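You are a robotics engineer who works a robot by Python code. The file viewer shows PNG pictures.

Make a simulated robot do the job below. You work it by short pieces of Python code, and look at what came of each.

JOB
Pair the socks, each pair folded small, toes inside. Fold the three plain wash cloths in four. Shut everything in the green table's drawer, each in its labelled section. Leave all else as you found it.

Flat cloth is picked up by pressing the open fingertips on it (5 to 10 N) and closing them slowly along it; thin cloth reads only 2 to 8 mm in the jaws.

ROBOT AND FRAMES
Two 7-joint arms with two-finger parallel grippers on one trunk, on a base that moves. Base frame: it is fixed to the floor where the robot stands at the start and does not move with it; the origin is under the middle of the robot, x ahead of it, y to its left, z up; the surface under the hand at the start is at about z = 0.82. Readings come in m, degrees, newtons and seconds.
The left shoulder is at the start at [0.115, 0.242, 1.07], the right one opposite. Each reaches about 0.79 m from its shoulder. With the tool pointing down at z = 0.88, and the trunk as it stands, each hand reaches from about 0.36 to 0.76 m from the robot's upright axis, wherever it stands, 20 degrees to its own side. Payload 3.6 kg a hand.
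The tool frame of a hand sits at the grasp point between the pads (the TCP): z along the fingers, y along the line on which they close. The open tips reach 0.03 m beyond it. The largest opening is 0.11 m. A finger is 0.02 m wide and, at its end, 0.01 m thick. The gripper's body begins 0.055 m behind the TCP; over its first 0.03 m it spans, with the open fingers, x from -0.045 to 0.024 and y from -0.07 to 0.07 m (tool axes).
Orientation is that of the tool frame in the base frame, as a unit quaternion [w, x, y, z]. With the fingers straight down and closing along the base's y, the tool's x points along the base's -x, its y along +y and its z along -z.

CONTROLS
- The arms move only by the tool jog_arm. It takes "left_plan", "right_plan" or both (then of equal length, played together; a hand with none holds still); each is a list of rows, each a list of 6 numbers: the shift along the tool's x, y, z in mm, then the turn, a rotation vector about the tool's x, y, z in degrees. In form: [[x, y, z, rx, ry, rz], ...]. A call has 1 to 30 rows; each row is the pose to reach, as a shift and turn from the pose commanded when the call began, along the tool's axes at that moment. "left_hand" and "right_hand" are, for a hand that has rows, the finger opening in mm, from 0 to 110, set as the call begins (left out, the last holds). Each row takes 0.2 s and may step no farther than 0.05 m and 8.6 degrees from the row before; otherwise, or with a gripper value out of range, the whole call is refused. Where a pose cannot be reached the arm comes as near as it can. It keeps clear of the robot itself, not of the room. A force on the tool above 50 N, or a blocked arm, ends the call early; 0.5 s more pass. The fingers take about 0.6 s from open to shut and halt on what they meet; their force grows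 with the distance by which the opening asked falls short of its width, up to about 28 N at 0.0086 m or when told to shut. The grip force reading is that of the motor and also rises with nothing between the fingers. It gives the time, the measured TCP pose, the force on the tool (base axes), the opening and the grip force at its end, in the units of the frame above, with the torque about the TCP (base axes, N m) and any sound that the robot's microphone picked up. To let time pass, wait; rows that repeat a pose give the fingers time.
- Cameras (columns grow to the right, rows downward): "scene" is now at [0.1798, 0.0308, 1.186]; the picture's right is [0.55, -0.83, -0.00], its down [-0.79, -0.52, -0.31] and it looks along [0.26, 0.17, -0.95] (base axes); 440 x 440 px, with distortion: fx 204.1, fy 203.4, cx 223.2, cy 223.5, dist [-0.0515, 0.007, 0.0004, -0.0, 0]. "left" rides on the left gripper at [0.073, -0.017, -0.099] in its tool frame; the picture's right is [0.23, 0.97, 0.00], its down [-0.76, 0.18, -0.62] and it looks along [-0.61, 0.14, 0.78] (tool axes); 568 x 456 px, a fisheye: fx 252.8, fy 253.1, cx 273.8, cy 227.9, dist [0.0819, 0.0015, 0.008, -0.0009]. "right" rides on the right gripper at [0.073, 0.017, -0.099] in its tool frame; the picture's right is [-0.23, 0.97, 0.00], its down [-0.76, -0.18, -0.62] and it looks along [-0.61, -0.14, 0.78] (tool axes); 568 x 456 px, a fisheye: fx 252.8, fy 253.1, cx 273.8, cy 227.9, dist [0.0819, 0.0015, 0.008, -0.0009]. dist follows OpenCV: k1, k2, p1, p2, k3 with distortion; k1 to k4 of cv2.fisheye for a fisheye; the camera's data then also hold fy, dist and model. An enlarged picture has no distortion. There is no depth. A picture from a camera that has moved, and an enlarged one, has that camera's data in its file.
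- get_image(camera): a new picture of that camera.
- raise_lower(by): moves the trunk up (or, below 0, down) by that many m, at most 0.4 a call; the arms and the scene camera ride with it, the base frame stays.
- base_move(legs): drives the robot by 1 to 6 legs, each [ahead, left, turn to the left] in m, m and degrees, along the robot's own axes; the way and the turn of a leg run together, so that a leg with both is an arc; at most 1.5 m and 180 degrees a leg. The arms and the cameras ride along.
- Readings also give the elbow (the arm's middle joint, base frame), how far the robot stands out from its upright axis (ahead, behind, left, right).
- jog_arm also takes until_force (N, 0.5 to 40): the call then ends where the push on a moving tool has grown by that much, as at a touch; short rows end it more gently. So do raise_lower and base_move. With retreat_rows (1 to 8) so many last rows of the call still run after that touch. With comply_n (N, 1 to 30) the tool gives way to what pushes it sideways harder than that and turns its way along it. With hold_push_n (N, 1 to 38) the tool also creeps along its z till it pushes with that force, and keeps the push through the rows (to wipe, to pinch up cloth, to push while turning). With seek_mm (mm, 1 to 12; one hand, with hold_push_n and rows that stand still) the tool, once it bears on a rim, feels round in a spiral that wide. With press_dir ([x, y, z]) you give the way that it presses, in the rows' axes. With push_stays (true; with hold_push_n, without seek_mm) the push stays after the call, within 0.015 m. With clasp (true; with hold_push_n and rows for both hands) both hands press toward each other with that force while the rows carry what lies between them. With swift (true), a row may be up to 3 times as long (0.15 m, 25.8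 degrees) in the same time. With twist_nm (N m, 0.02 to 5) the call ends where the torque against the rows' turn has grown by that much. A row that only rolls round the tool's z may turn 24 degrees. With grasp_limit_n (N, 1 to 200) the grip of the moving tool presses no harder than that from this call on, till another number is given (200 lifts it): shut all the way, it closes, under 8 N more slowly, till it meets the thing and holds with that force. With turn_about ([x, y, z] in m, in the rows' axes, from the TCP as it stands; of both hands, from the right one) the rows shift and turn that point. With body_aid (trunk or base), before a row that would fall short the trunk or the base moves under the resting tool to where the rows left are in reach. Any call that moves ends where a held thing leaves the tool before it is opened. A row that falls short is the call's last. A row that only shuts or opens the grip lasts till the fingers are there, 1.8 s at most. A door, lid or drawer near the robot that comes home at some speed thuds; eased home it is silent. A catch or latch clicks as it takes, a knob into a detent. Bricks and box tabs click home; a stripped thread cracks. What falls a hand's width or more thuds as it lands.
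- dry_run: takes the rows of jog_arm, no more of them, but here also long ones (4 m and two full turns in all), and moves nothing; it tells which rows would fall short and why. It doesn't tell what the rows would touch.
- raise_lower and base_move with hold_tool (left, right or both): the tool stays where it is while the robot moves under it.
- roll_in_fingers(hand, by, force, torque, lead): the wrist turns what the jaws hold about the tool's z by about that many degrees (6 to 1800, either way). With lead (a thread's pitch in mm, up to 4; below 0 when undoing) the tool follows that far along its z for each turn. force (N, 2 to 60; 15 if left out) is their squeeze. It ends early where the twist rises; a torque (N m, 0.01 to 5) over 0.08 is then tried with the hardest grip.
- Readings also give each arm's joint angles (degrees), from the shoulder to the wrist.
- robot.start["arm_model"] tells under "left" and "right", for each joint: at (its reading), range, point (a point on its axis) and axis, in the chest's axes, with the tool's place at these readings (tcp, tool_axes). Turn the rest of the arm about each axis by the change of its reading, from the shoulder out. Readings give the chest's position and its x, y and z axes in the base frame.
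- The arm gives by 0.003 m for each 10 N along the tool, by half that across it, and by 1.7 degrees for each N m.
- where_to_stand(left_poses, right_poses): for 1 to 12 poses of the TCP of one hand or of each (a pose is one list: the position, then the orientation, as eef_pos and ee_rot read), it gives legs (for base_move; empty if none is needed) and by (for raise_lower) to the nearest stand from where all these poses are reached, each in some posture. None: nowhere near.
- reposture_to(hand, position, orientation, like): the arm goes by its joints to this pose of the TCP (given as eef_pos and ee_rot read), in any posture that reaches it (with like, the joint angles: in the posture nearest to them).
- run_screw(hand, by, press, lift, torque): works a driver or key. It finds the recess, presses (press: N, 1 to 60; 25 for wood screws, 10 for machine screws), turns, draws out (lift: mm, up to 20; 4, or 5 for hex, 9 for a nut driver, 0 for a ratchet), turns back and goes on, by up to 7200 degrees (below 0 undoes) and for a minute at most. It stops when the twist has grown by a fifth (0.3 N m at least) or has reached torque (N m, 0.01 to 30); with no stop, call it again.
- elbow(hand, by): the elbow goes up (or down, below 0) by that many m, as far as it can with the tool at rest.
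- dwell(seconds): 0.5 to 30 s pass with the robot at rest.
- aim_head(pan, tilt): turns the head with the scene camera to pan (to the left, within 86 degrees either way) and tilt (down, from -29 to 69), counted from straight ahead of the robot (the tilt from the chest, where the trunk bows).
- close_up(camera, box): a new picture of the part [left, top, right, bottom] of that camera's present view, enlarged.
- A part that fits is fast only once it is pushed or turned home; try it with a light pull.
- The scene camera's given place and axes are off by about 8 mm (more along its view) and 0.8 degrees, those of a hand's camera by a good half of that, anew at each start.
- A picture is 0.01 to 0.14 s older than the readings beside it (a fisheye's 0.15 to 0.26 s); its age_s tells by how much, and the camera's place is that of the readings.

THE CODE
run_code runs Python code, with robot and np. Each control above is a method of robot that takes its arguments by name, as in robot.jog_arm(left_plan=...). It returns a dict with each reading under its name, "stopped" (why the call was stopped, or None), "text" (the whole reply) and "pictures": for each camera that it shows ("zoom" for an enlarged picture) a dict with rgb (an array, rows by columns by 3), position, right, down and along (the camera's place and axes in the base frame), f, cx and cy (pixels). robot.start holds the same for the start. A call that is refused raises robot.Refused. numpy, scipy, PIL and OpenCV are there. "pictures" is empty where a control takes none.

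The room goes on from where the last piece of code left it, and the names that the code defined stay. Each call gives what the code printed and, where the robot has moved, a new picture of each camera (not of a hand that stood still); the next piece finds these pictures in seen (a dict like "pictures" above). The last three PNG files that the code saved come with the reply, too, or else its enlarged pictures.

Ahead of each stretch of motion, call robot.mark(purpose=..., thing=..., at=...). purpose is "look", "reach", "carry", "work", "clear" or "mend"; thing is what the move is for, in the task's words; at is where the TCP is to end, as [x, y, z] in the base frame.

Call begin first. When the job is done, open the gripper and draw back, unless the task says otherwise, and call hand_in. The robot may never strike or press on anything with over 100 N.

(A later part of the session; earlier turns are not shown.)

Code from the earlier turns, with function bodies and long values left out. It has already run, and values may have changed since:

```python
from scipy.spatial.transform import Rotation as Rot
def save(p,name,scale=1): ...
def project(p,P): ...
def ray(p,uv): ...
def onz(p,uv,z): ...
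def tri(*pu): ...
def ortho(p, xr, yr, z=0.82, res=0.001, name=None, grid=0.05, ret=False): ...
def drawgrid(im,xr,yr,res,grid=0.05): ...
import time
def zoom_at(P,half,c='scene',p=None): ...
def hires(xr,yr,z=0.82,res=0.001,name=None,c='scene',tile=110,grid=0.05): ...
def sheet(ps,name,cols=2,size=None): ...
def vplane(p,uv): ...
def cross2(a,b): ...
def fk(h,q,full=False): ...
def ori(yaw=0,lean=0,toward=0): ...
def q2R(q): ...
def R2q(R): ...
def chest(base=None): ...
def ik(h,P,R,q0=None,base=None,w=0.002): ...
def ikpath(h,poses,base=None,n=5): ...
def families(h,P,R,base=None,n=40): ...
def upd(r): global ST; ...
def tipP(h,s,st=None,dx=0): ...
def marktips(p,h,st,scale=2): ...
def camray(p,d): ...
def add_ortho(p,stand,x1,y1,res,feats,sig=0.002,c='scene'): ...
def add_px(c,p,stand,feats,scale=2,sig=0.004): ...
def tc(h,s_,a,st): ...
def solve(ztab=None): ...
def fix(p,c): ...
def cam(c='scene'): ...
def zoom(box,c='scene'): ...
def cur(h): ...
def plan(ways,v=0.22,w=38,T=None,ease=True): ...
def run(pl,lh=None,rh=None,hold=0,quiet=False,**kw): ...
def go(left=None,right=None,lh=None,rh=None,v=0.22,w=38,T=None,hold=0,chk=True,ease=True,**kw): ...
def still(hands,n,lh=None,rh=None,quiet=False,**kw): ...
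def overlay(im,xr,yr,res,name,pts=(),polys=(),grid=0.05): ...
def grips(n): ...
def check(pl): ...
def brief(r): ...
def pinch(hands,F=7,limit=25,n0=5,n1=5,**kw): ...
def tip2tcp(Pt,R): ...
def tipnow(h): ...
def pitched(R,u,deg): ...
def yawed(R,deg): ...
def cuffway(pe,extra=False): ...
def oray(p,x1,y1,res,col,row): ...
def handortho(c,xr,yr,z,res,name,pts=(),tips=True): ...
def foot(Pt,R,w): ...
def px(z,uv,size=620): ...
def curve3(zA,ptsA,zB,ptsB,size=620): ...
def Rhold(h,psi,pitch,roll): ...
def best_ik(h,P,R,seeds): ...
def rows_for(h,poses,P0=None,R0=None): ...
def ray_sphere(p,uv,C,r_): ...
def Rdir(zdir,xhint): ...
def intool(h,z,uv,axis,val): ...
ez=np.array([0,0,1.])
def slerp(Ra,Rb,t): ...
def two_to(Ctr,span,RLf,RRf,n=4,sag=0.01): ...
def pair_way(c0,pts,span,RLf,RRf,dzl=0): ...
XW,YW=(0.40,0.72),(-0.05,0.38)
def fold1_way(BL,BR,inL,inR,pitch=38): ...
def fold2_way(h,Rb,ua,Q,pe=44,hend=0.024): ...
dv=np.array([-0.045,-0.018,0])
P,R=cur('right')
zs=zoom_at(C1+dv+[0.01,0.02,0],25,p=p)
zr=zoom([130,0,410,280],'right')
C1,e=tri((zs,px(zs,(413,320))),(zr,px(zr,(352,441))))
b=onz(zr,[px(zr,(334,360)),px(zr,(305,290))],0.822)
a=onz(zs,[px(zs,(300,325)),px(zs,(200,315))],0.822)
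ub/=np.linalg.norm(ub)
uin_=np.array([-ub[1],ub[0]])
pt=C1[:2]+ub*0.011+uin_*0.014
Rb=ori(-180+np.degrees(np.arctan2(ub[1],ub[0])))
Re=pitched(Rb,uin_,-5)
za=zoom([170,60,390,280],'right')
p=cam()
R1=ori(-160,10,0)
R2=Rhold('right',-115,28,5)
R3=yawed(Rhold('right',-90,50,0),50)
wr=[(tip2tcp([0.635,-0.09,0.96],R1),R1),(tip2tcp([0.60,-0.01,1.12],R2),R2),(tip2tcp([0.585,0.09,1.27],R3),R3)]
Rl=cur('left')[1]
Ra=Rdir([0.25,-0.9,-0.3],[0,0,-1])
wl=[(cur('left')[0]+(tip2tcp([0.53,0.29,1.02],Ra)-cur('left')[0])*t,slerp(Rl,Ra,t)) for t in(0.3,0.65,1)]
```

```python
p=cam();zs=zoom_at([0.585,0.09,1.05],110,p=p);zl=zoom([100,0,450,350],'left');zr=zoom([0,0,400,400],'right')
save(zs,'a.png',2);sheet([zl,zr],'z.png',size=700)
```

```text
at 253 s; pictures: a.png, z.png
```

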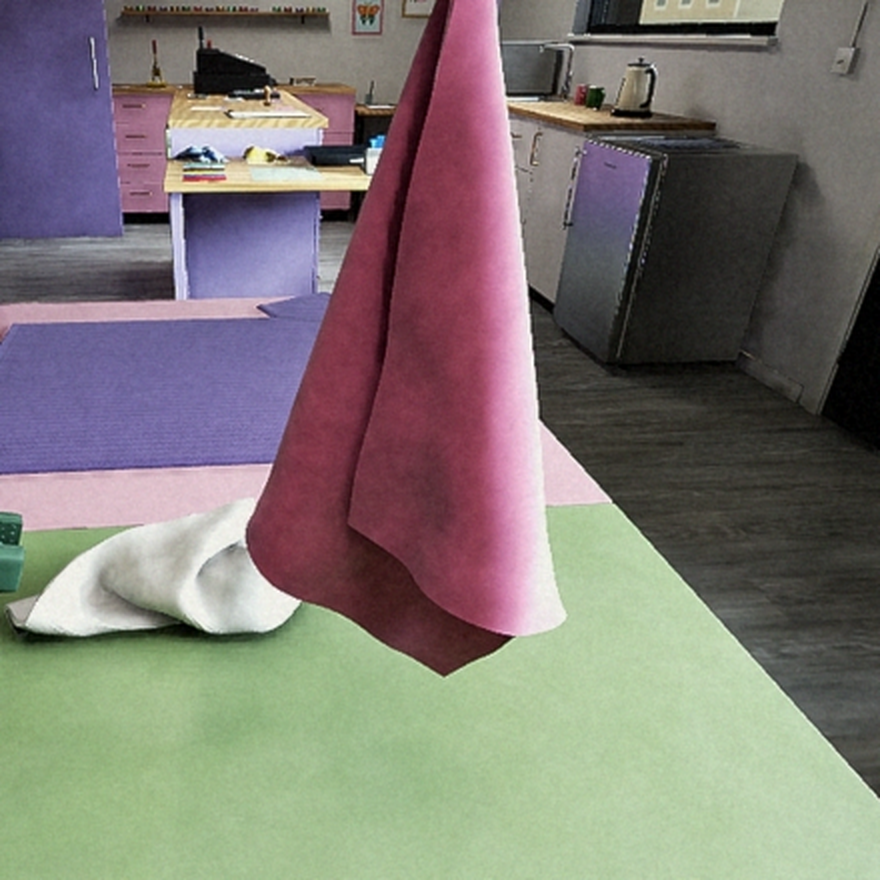

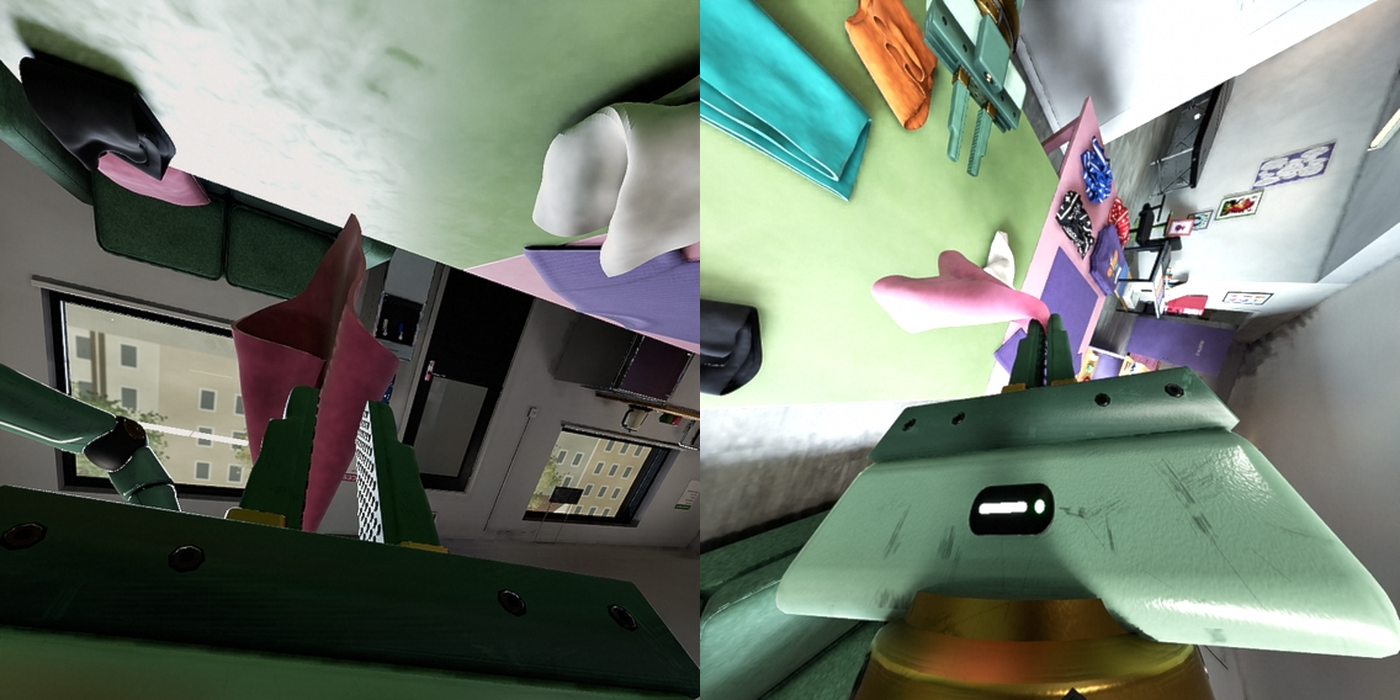

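```python
p=cam();zs=zoom([210,195,310,295]);zl=zoom([205,50,335,180],'left');zr=zoom([40,60,200,220],'right')
sheet([zs,zl,zr],'z.png',size=620)
```

```text
at 256 s; pictures: z.png
```

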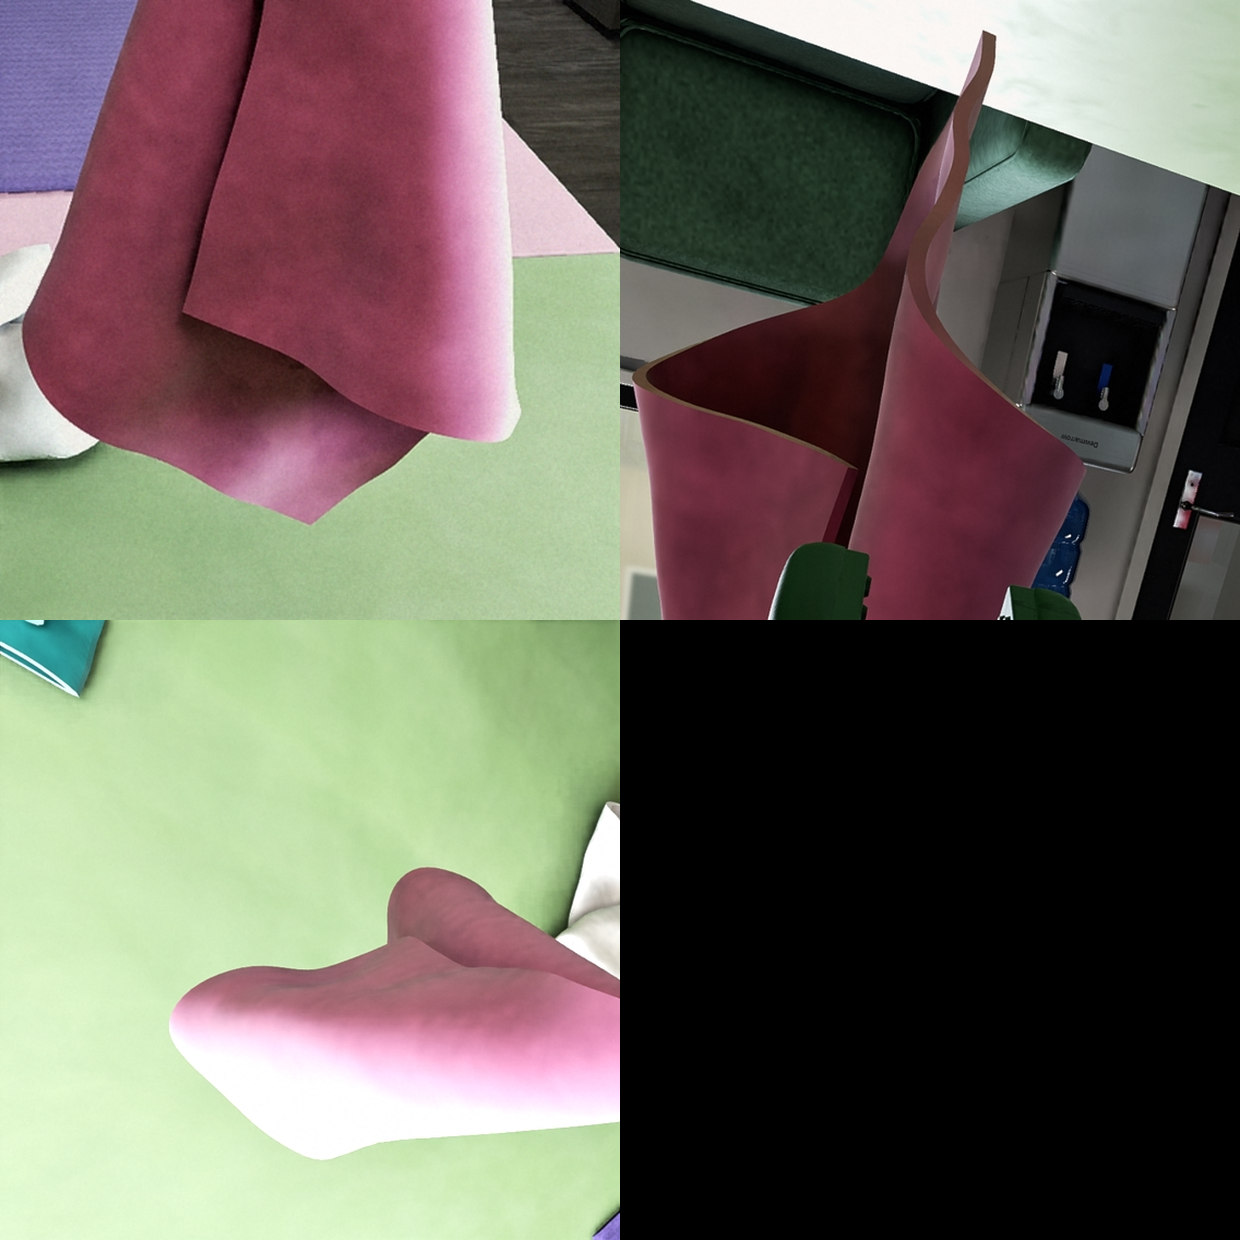

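```python
K2,e=tri((zs,px(zs,(184,314))),(zl,px(zl,(237,468))));print('corner',K2,e)
hem=curve3(zs,[(230,332),(290,358),(340,392),(400,422),(470,440),(515,425)],zl,[(237,468),(190,447),(140,425),(90,410),(40,395),(15,380),(40,362),(100,335)])
print('second lobe hem');lob=curve3(zs,[(230,497),(165,462),(100,440),(50,400),(25,345)],zl,[(368,35),(345,110),(342,170),(315,225),(293,270),(310,320),(360,370),(420,420),(465,465)])
print('corner from right cam',tri((zs,px(zs,(184,314))),(zr,px(zr,(412,317)))))
```

```text
corner [0.5562 0.1399 1.0078] [3.670310333837689e-05, 3.7768284610273454e-05]
(230, 332) [0.5485 0.1261 1.0062] 0.0001
(290, 358) [0.5372 0.1088 1.0041] 0.0
(340, 392) [0.5221 0.0964 1.0028] 0.0
(400, 422) [0.5088 0.0816 1.0022] 0.0001
(470, 440) [0.5247 0.0531 0.9812] 0.0
(515, 425) [0.5065 0.0487 1.0022] 0.0001
second lobe hem
(230, 497) [0.5746 0.1168 0.9123] 0.0001
(165, 462) [0.5677 0.1424 0.9359] 0.0001
(100, 440) [0.5549 0.1663 0.9575] 0.0
(50, 400) [0.5583 0.1831 0.9723] 0.0001
(25, 345) [0.5756 0.1915 0.9823] 0.0001
corner from right cam (array([0.5666, 0.1403, 1.0014]), [0.0017919193533123847, 0.0017915989458473212])
at 256 s; pictures: none, as the robot has not moved
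```

```python
Rg=Rdir([-0.1,-0.99,-0.1],[0,0.1,-1]);zt_,xt_=Rg[:,2],Rg[:,0];n_=Rg[:,1]*np.sign(Rg[0,1])
pg=K2+0.02*zt_-0.011*xt_-0.010*n_
robot.mark(purpose='reach',thing='pink wash cloth, second corner',at=tip2tcp(pg,Rg).tolist())
r=go(left=[(tip2tcp(pg-0.09*zt_-0.018*n_,Rg),Rg),(tip2tcp(pg-0.045*zt_-0.012*n_,Rg),Rg),(tip2tcp(pg-0.03*zt_,Rg),Rg)],lh=30,v=0.08,w=25)
time.sleep(1.5)
```

```text
t=259.2 
 L P[0.5498, 0.1786, 1.0225] F[-0.8, 0.4, -0.1] w0.0298 g0.0 q[76, 21, -49, 86, 143, -69, -38] el[0.36, 0.54, 0.94]
 R P[0.5754, 0.0744, 1.2842] F[0.2, 0.3, -0.1] w0.0044 g22.3 q[138, 38, -72, 80, -99, 96, -115] el[0.35, -0.21, 1.22]
at 259 s; pictures: scene, left
```

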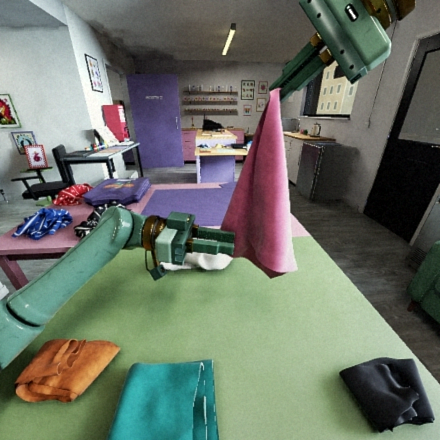

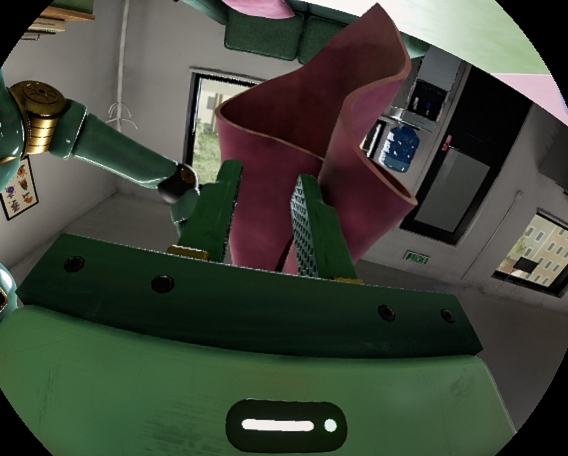

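```python
zl=zoom([200,90,360,250],'left');zs=zoom_at(K2+[0,0.01,0],28)
sheet([zs,zl],'z.png',size=620)
```

```text
at 262 s; pictures: z.png
```

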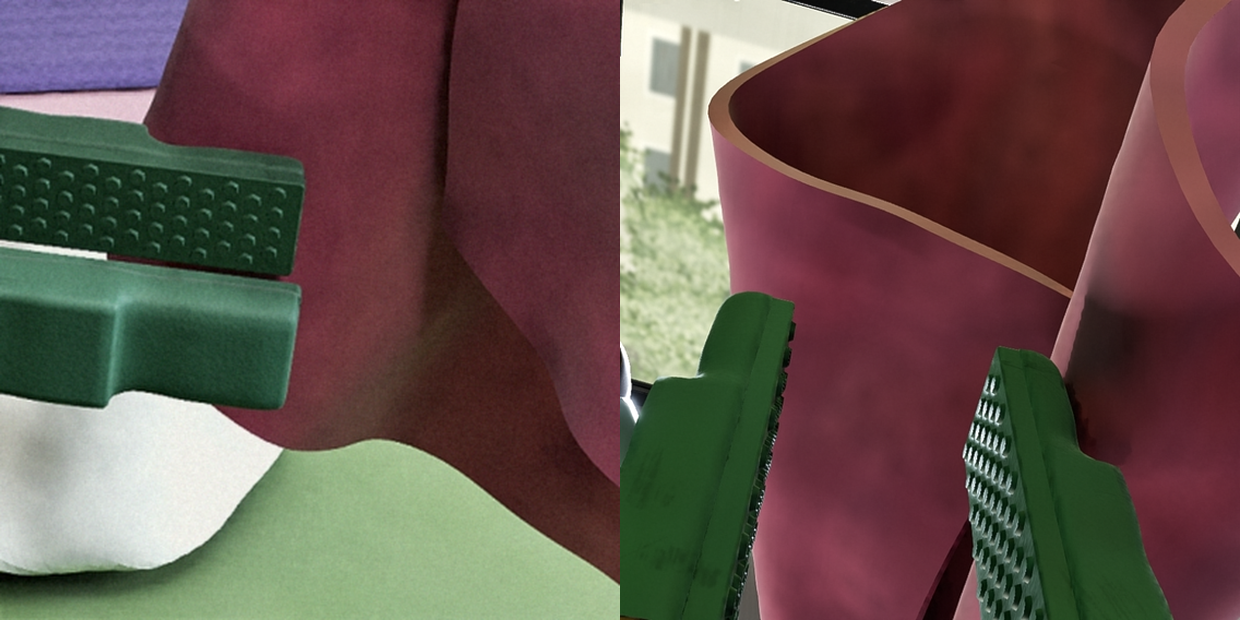

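```python
Pl,Rl=cur('left');tr=tipnow('right');Rr=cur('right')[1]
Rn=Rr@Rot.from_euler('y',-42,degrees=True).as_matrix();print(Rn[:,0],Rn[:,2])
robot.mark(purpose='mend',thing='pink wash cloth, open its flap',at=tip2tcp(tr,Rn).tolist())
r=go(left=[(Pl-zt_*0.06-n_*0.012,Rl),(Pl-zt_*0.10-n_*0.025,Rl)],right=[(tip2tcp(tr,slerp(Rr,Rn,0.5)),slerp(Rr,Rn,0.5)),(tip2tcp(tr,Rn),Rn)],v=0.1,w=25)
time.sleep(2)
```

```text
[-0.2885  0.8536 -0.4337] [ 0.8738  0.0496 -0.4837]
t=265.1 
 L P[0.5347, 0.2803, 1.0324] F[-0.7, 0.4, 0.4] w0.0298 g0.0 q[72, 33, -40, 91, 152, -80, -35] el[0.32, 0.6, 0.94]
 R P[0.5628, 0.0918, 1.2791] F[0.2, 0.8, -0.1] w0.0044 g22.2 q[153, 32, -91, 101, -135, 102, -82] el[0.32, -0.18, 1.28]
at 265 s; pictures: scene, right, left
```

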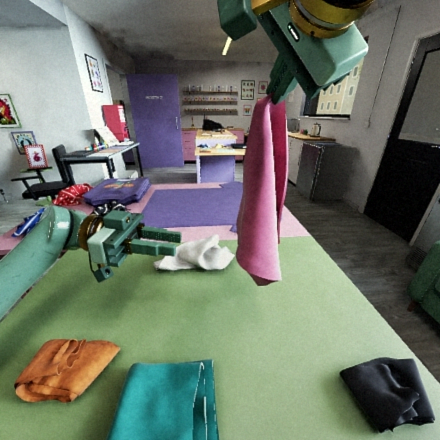

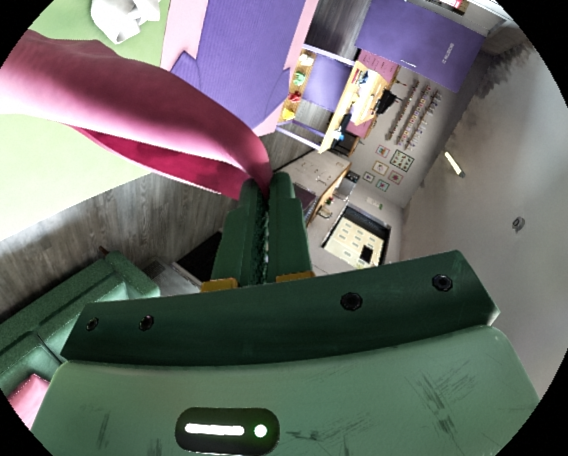

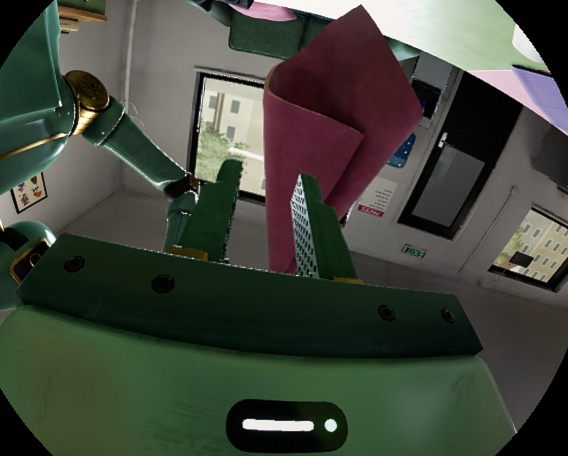

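```python
zs=zoom([190,170,330,310]);zl=zoom([170,0,390,220],'left');zr=zoom([20,20,280,280],'right')
sheet([zs,zl,zr],'z.png',size=620)
```

```text
at 268 s; pictures: z.png
```

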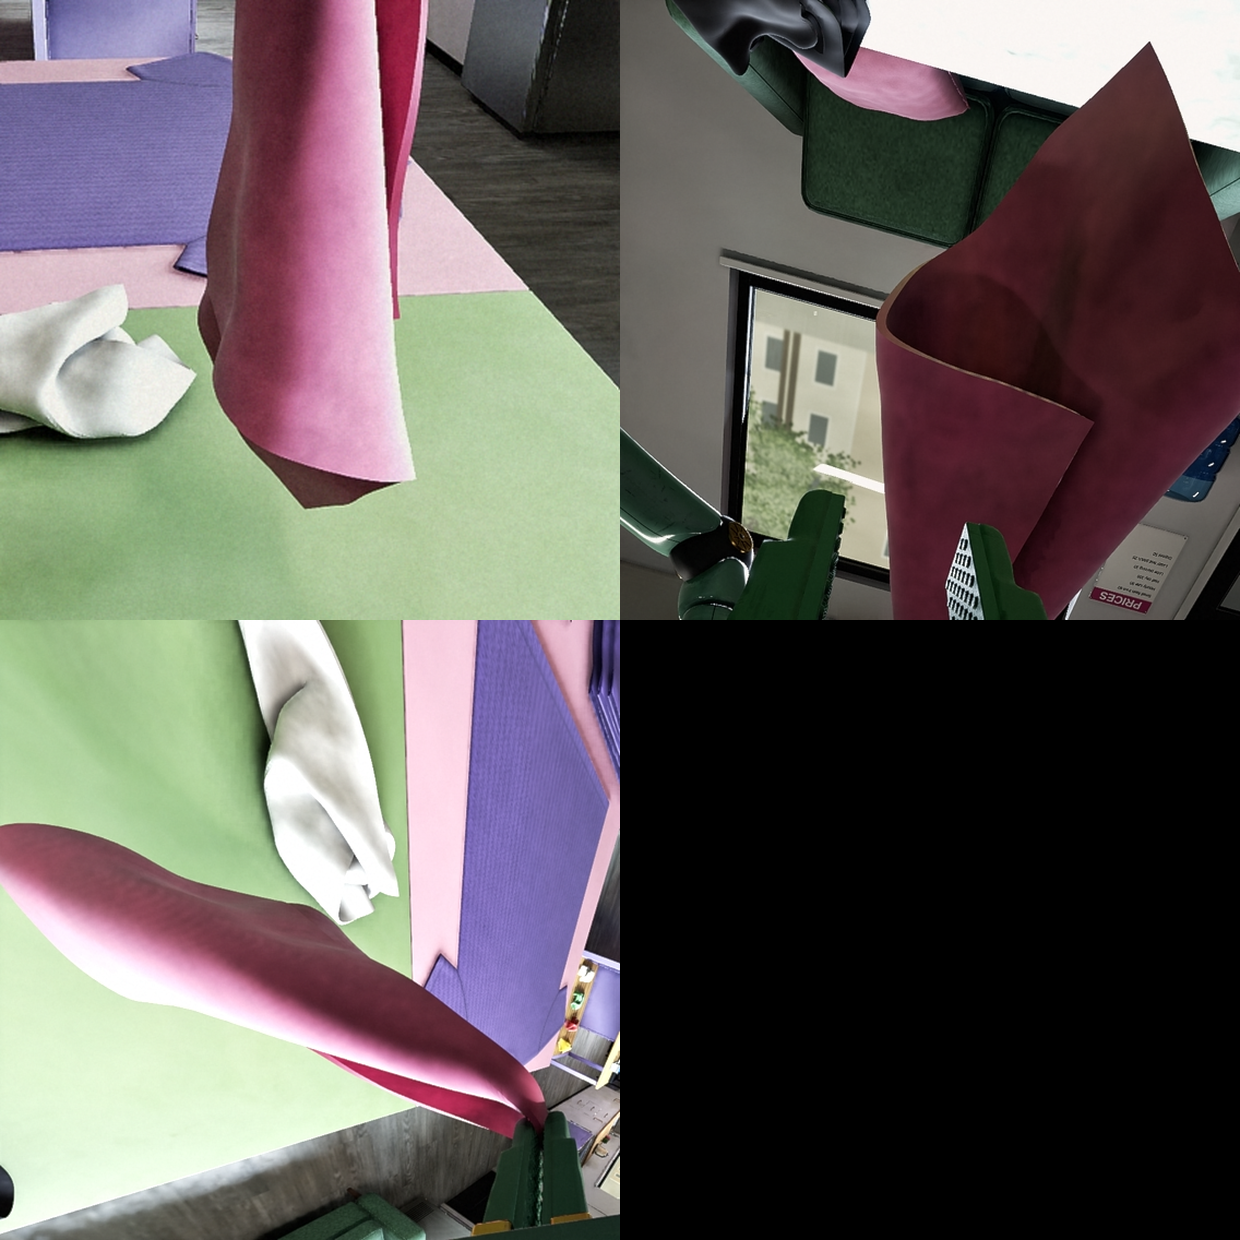

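```python
Rr=cur('right')[1];Ra=Rhold('right',-90,45,-12);Rb=Rhold('right',-90,32,5)
wr=[(tip2tcp([0.575,0.22,1.265],Rr),Rr),(tip2tcp([0.57,0.345,1.235],Rr),Rr),(tip2tcp([0.57,0.30,1.17],Rr),Rr),(tip2tcp([0.57,0.15,1.04],Ra),Ra),(tip2tcp([0.57,-0.03,0.885],Rb),Rb)]
Pl,Rl=cur('left');Rw=Rhold('left',-90,12,15)
wl=[(Pl+[0,0.14,0.0],slerp(Rl,Rw,0.45)),([0.55,0.55,1.0],slerp(Rl,Rw,0.9)),([0.55,0.55,0.99],Rw),([0.56,0.52,0.98],Rw),([0.58,0.42,0.96],Rw)]
robot.mark(purpose='mend',thing='pink wash cloth, lay its corner on top',at=wr[-1][0].tolist())
r=go(left=wl,right=wr,v=0.15,w=30)
upd(robot.aim_head(pan=0,tilt=45))
```

```text
t=275.0 
 L P[0.5806, 0.4195, 0.9602] F[-0.5, 0.4, -0.5] w0.0298 g0.1 q[94, 42, -60, 94, 121, -114, -6] el[0.33, 0.63, 1.03]
 R P[0.5528, -0.0331, 0.9098] F[0.2, 0.9, 0.1] w0.0044 g22.4 q[113, 62, -99, 125, -138, 80, -46] el[0.31, -0.31, 1.09]
at 276 s; pictures: scene, right, left
```

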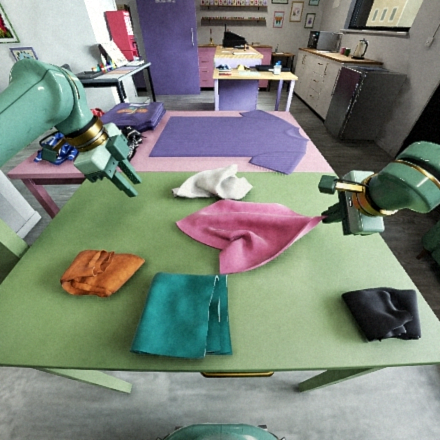

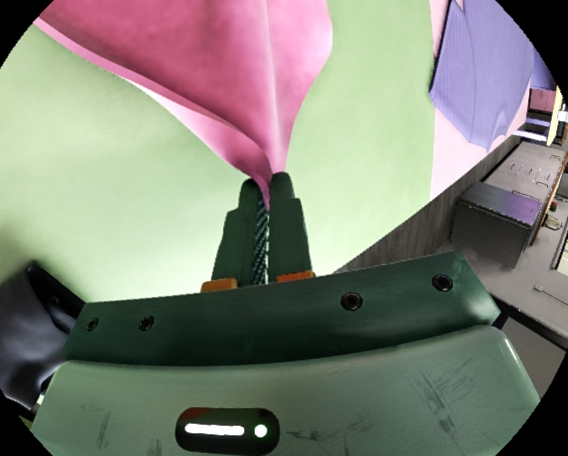

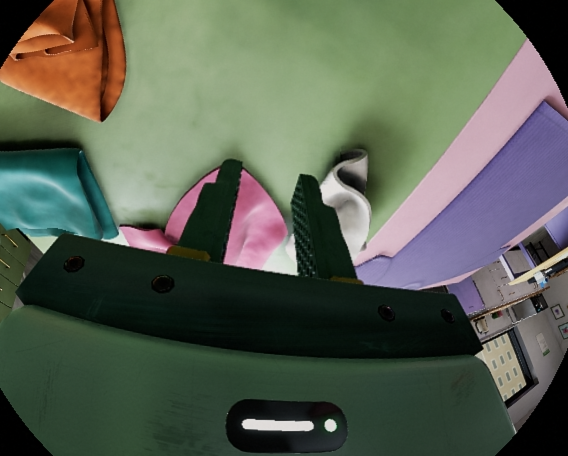

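```python
p=cam();zs=zoom_at([0.58,0.2,0.83],85,p=p);zl=zoom([100,0,460,300],'left');zr=zoom([100,0,400,300],'right')
save(zs,'a.png',2.2);sheet([zl,zr],'z.png',size=620)
```

```text
at 276 s; pictures: a.png, z.png
```

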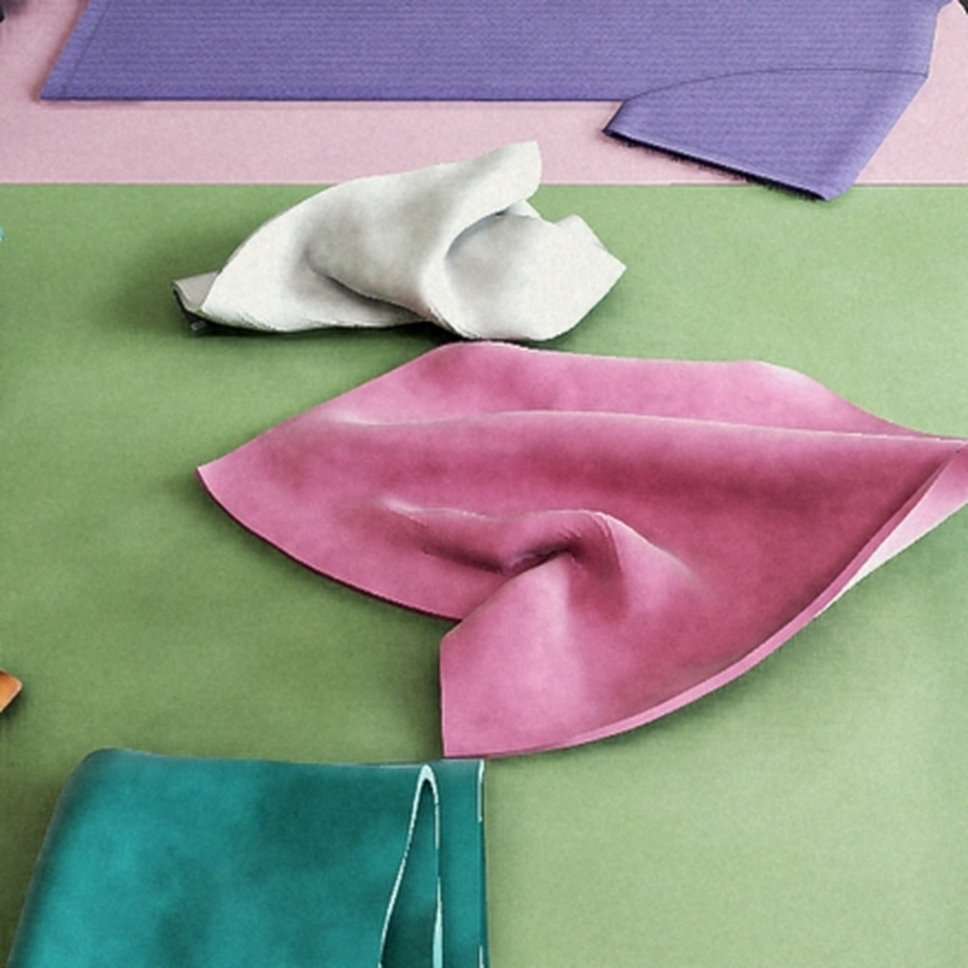

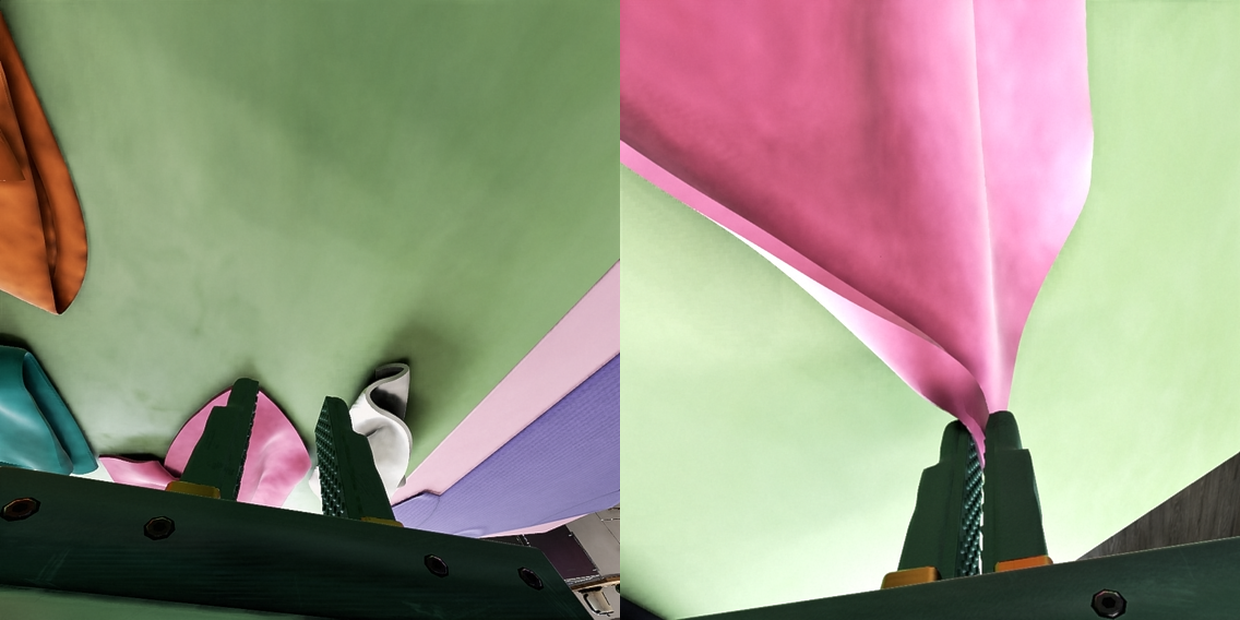

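```python
print(onz(zs,[px(zs,(445,753),968)],0.821))
Pr,Rr=cur('right');Rw=ori(-86)
robot.mark(purpose='reach',thing='pink wash cloth, second corner',at=[0.475,0.16,0.85])
r=go(left=[([0.52,0.28,0.94],slerp(cur('left')[1],Rw,0.6)),([0.478,0.175,0.915],Rw)],right=[(Pr+[0.022,-0.025,0],Rr),(Pr+[0.04,-0.04,0],Rr)],lh=36,v=0.14)
p=cam();zs=zoom_at([0.48,0.15,0.83],40,p=p);zl=zoom([130,0,410,280],'left')
sheet([zs,zl],'z.png',size=620)
```

```text
[[0.4447 0.2093 0.821 ]]
t=279.0 
 L P[0.4776, 0.1745, 0.9156] F[-0.2, 0.2, 0.0] w0.0359 g0.1 q[106, 6, -84, 91, 131, -118, 35] el[0.41, 0.45, 1.08]
 R P[0.593, -0.0735, 0.9099] F[0.2, 0.6, -0.2] w0.0044 g22.6 q[112, 64, -98, 115, -132, 75, -56] el[0.3, -0.31, 1.09]
at 279 s; pictures: scene, right, left, z.png
```

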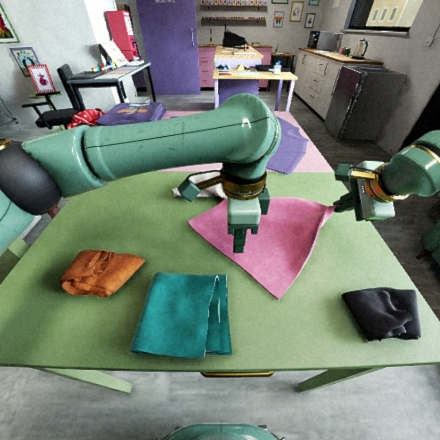

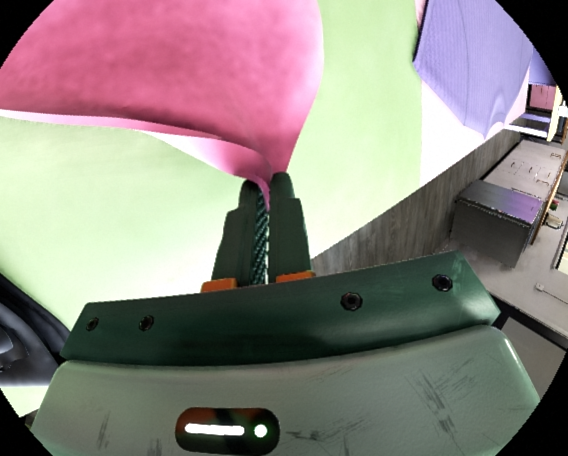

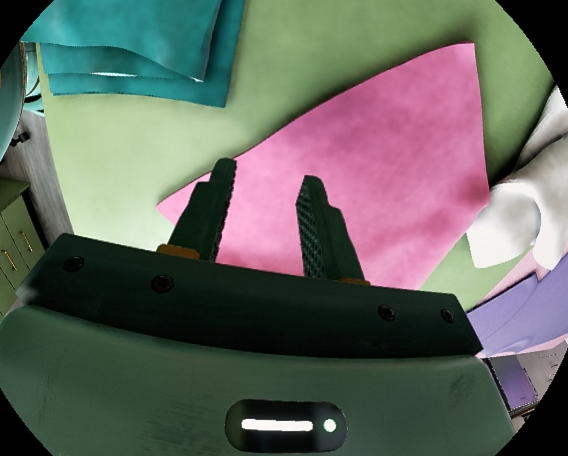

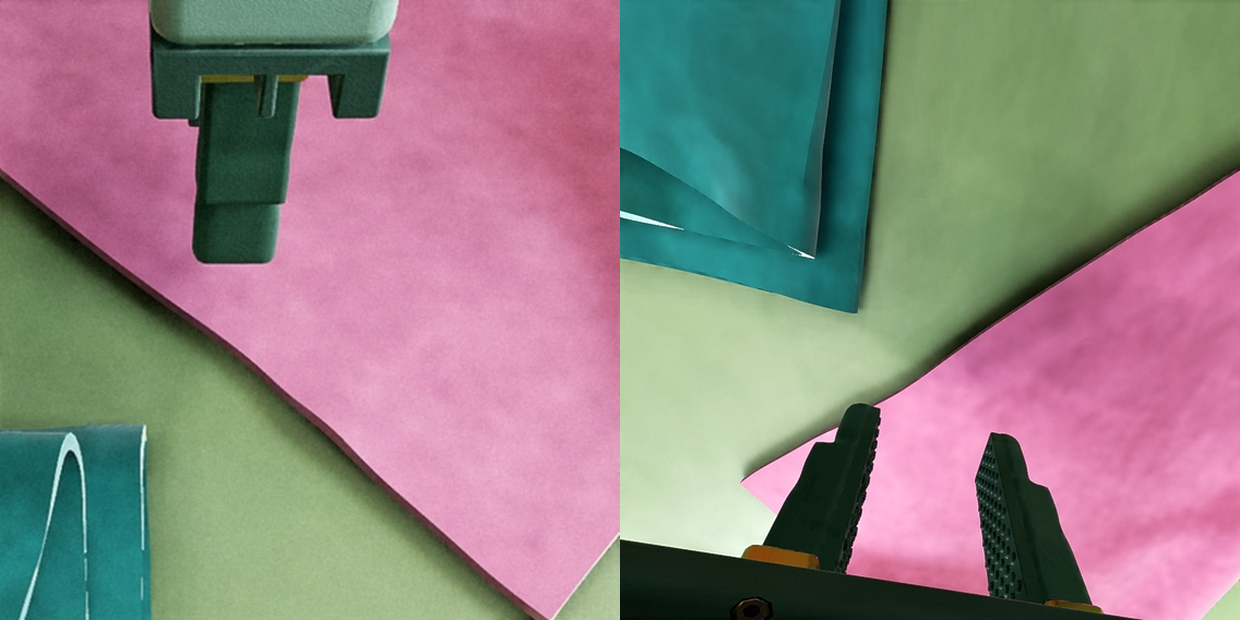

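```python
zs=zoom_at([0.42,0.09,0.82],35,p=p)
C2=onz(zl,[px(zl,(121,481))],0.821)[0];print(C2)
xr,yr=(0.36,0.50),(0.02,0.18);im=hires(xr,yr,z=0.821,res=0.0004)
pk=(im[...,0].astype(int)-im[...,1])>25
rr,cc=np.nonzero(pk);X=xr[1]-rr*0.0004;Y=yr[1]-cc*0.0004;i=np.argmin(X);C2s=np.array([X[i],Y[i]]);print(C2s)
j=(X>C2s[0]+0.035)&(X<C2s[0]+0.04);ub=np.array([X[j].mean(),Y[j].min()])-C2s;ub/=np.linalg.norm(ub);print(ub)
C2=(C2[:2]+C2s)/2;uin_=np.array([-ub[1],ub[0]]);pt=C2+ub*0.0115+uin_*0.0135
Rb=ori(np.degrees(np.arctan2(ub[1],ub[0])));Re=pitched(Rb,uin_,-5)
overlay(im,xr,yr,0.0004,'h.png',[C2],foot([*pt,0.82],Re,0.036),grid=0.02)
print(check(plan({'left':[(tip2tcp([*pt,0.86],Re),Re),(tip2tcp([*pt,0.822],Re),Re)]})))
```

```text
[0.3902 0.0869 0.821 ]
[0.3924 0.0904]
[ 0.7364 -0.6765]
True
at 279 s; pictures: scene, h.png
```

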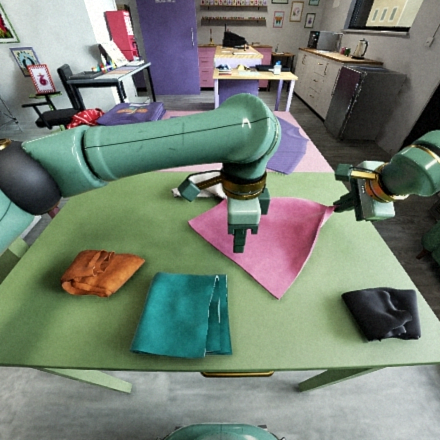

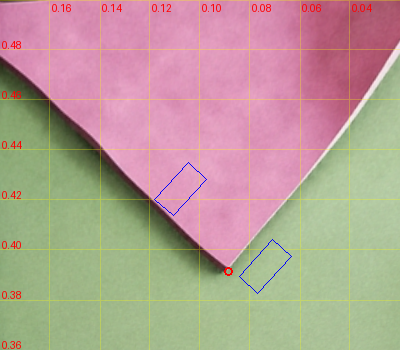

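```python
pt=pt+ub*0.001
robot.mark(purpose='reach',thing='pink wash cloth, second corner',at=[*pt,0.85])
r=go(left=[(tip2tcp([*pt,0.86],Re),Re),(tip2tcp([*pt,0.827],Re),Re)],v=0.12,quiet=True)
za=zoom([170,60,390,280],'left')
robot.mark(purpose='work',thing='pink wash cloth, pinch the second corner',at=[*pt,0.85])
r=pinch(['left'],F=7,n1=4)
p=cam();sheet([za,zoom([170,60,390,280],'left'),zoom_at([*C2,0.83],28,p=p)],'z.png',cols=3,size=480)
print(np.linalg.norm(tipnow('left')-tipnow('right')))
```

```text
pressed [([0.4082, 0.0893, 0.8502], [-0.7, -0.3, 9.1])]
t=284.4 
 L P[0.4091, 0.0898, 0.8505] F[0.4, 1.0, 6.2] w0.0042 g26.5 q[110, -11, -100, 90, 123, -101, 85] el[0.4, 0.36, 1.09]
 R P[0.5926, -0.0736, 0.9102] F[0.2, 0.5, -0.1] w0.0044 g22.2 q[112, 64, -98, 115, -132, 75, -56] el[0.3, -0.31, 1.08]
0.2630844171741189
at 284 s; pictures: scene, left, z.png
```

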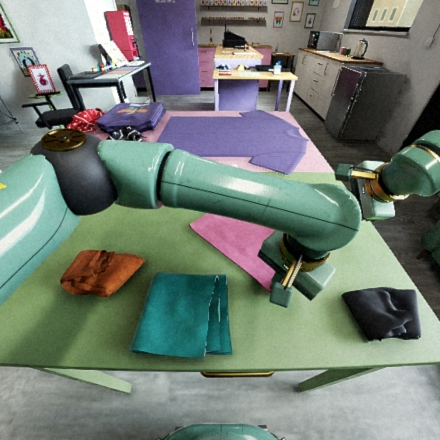

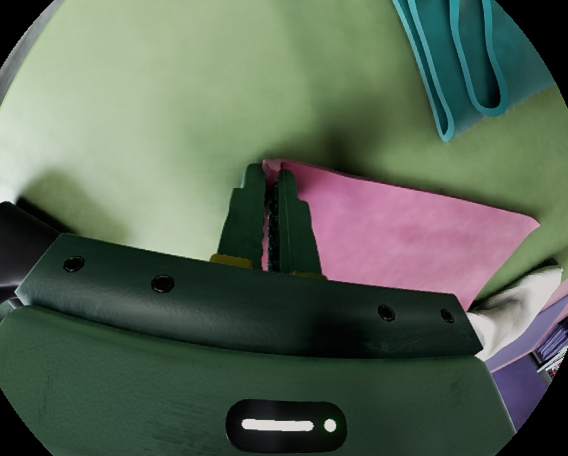

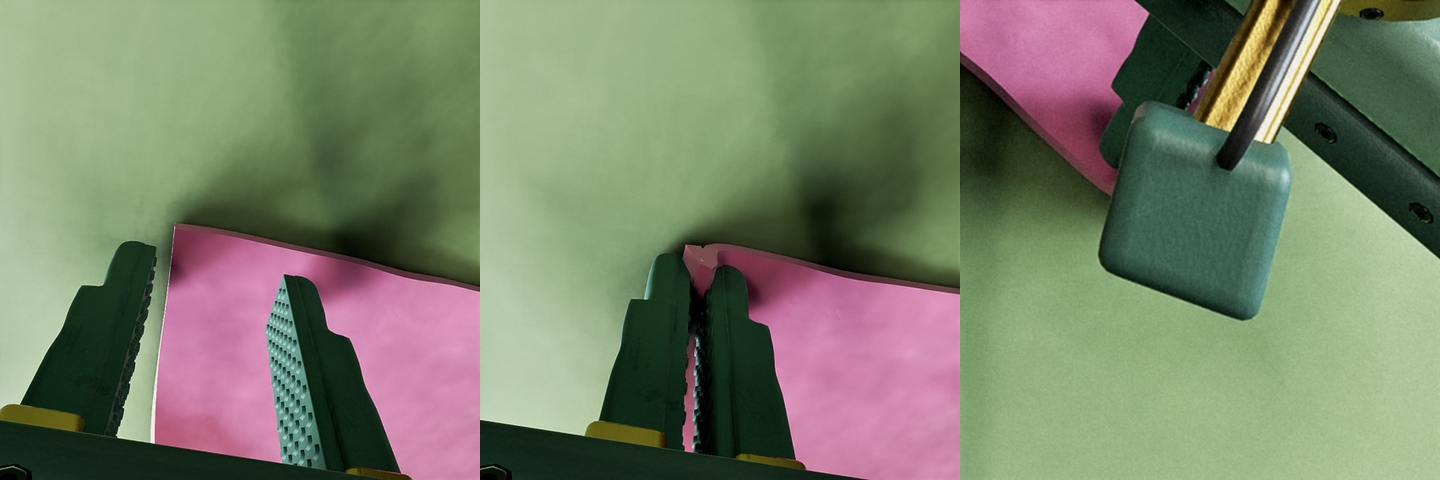

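```python
RLh=Rhold('left',-90,32,3);RRh=Rhold('right',-90,32,3)
wl,wr=two_to([0.485,0.16,1.16],0.266,RLh,RRh,sag=0.005)
wl[0]=(wl[0][0]+[0.015,-0.015,0.01],wl[0][1]);wr[0]=(wr[0][0]+[0.015,-0.015,0.01],wr[0][1])
robot.mark(purpose='work',thing='pink wash cloth, spread it between the hands',at=wl[-1][0].tolist())
r=go(left=wl,right=wr,v=0.14,w=30)
time.sleep(1.5)
save(zoom([90,40,400,330]),'z.png',2)
sheet([zoom([130,30,330,230],'left'),zoom([140,40,340,240],'right')],'z2.png',size=620)
```

```text
t=288.1 
 L P[0.46, 0.2952, 1.1821] F[0.1, -1.4, 0.2] w0.0042 g27.2 q[138, 28, -73, 108, 143, -129, 38] el[0.32, 0.57, 1.23]
 R P[0.4776, 0.0241, 1.1856] F[0.0, 1.6, -0.4] w0.0044 g23.0 q[148, 47, -84, 113, -117, 118, -62] el[0.31, -0.25, 1.23]
at 291 s; pictures: scene, right, left, z.png, z2.png
```

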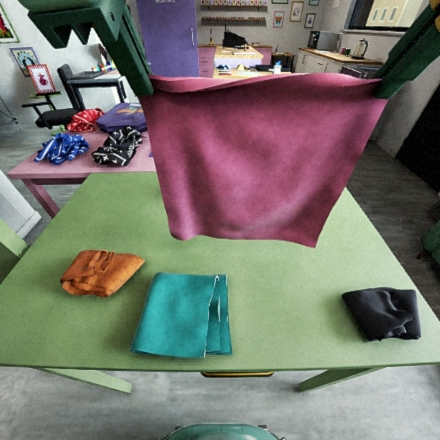

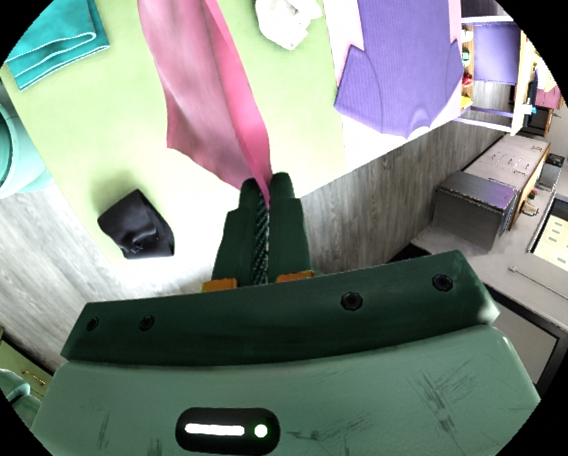

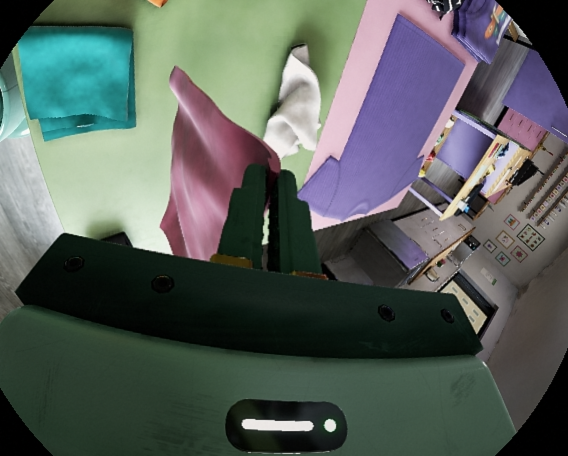

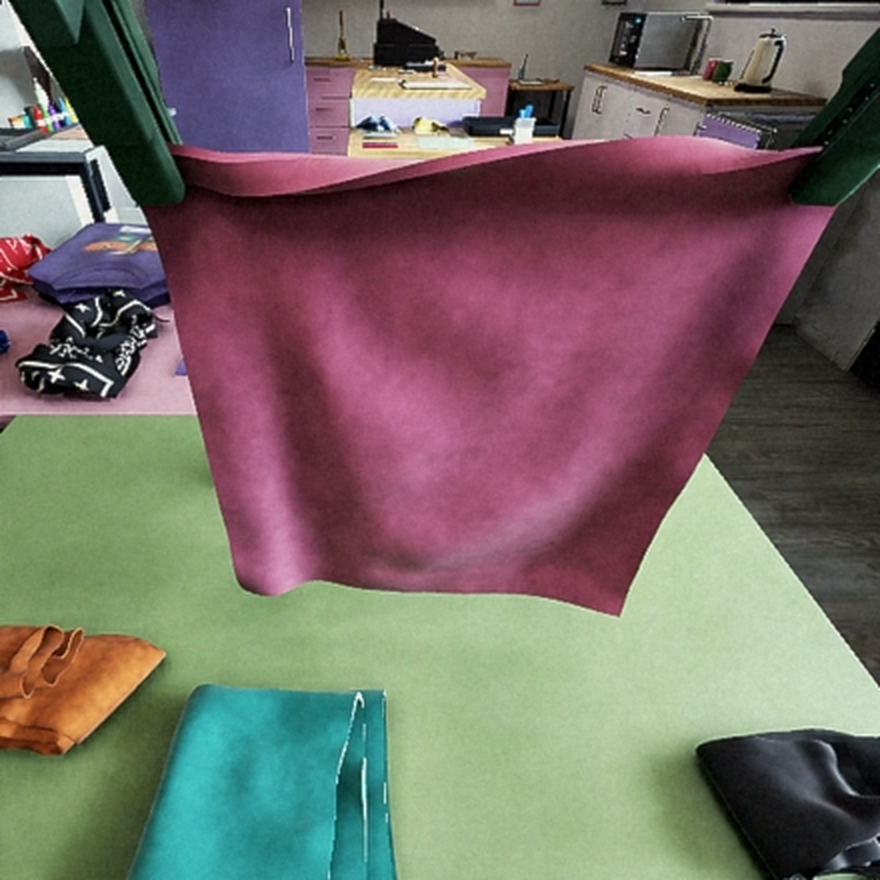

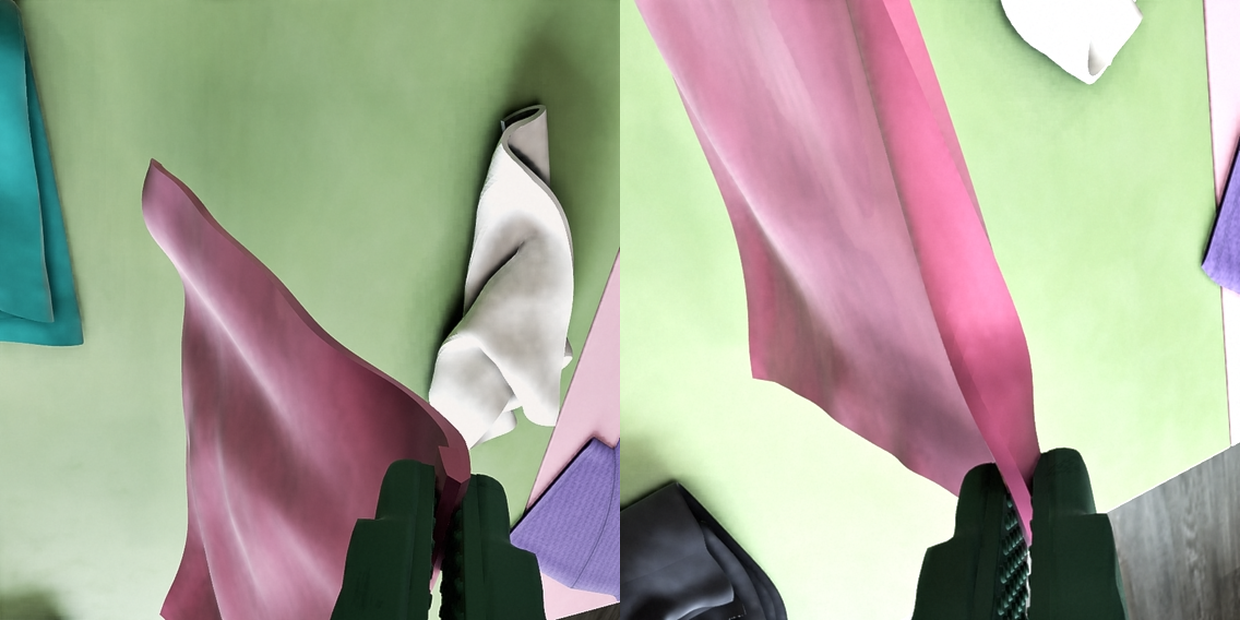

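```python
c0=np.array([0.487,0.16])
wl,wr=pair_way(c0,[(0.0,0.287),(0.035,0.257),(0.09,0.202),(0.152,0.140)],0.265,RLh,RRh,dzl=-0.008)
robot.mark(purpose='work',thing='pink wash cloth, lay its lower half down',at=wl[-1][0].tolist())
r=go(left=wl,right=wr,v=0.11)
overlay(hires(XW,YW,z=0.821,res=0.0005),XW,YW,0.0005,'h.png',grid=0.02)
```

```text
t=294.2 
 L P[0.6139, 0.3026, 0.9774] F[-0.3, -1.1, -0.5] w0.0042 g27.3 q[98, 24, -68, 97, 95, -116, 12] el[0.38, 0.55, 1.04]
 R P[0.6316, 0.0335, 0.9861] F[0.0, 1.4, -0.1] w0.0044 g22.9 q[119, 42, -94, 103, -132, 89, -53] el[0.38, -0.23, 1.13]
at 294 s; pictures: scene, right, left, h.png
```

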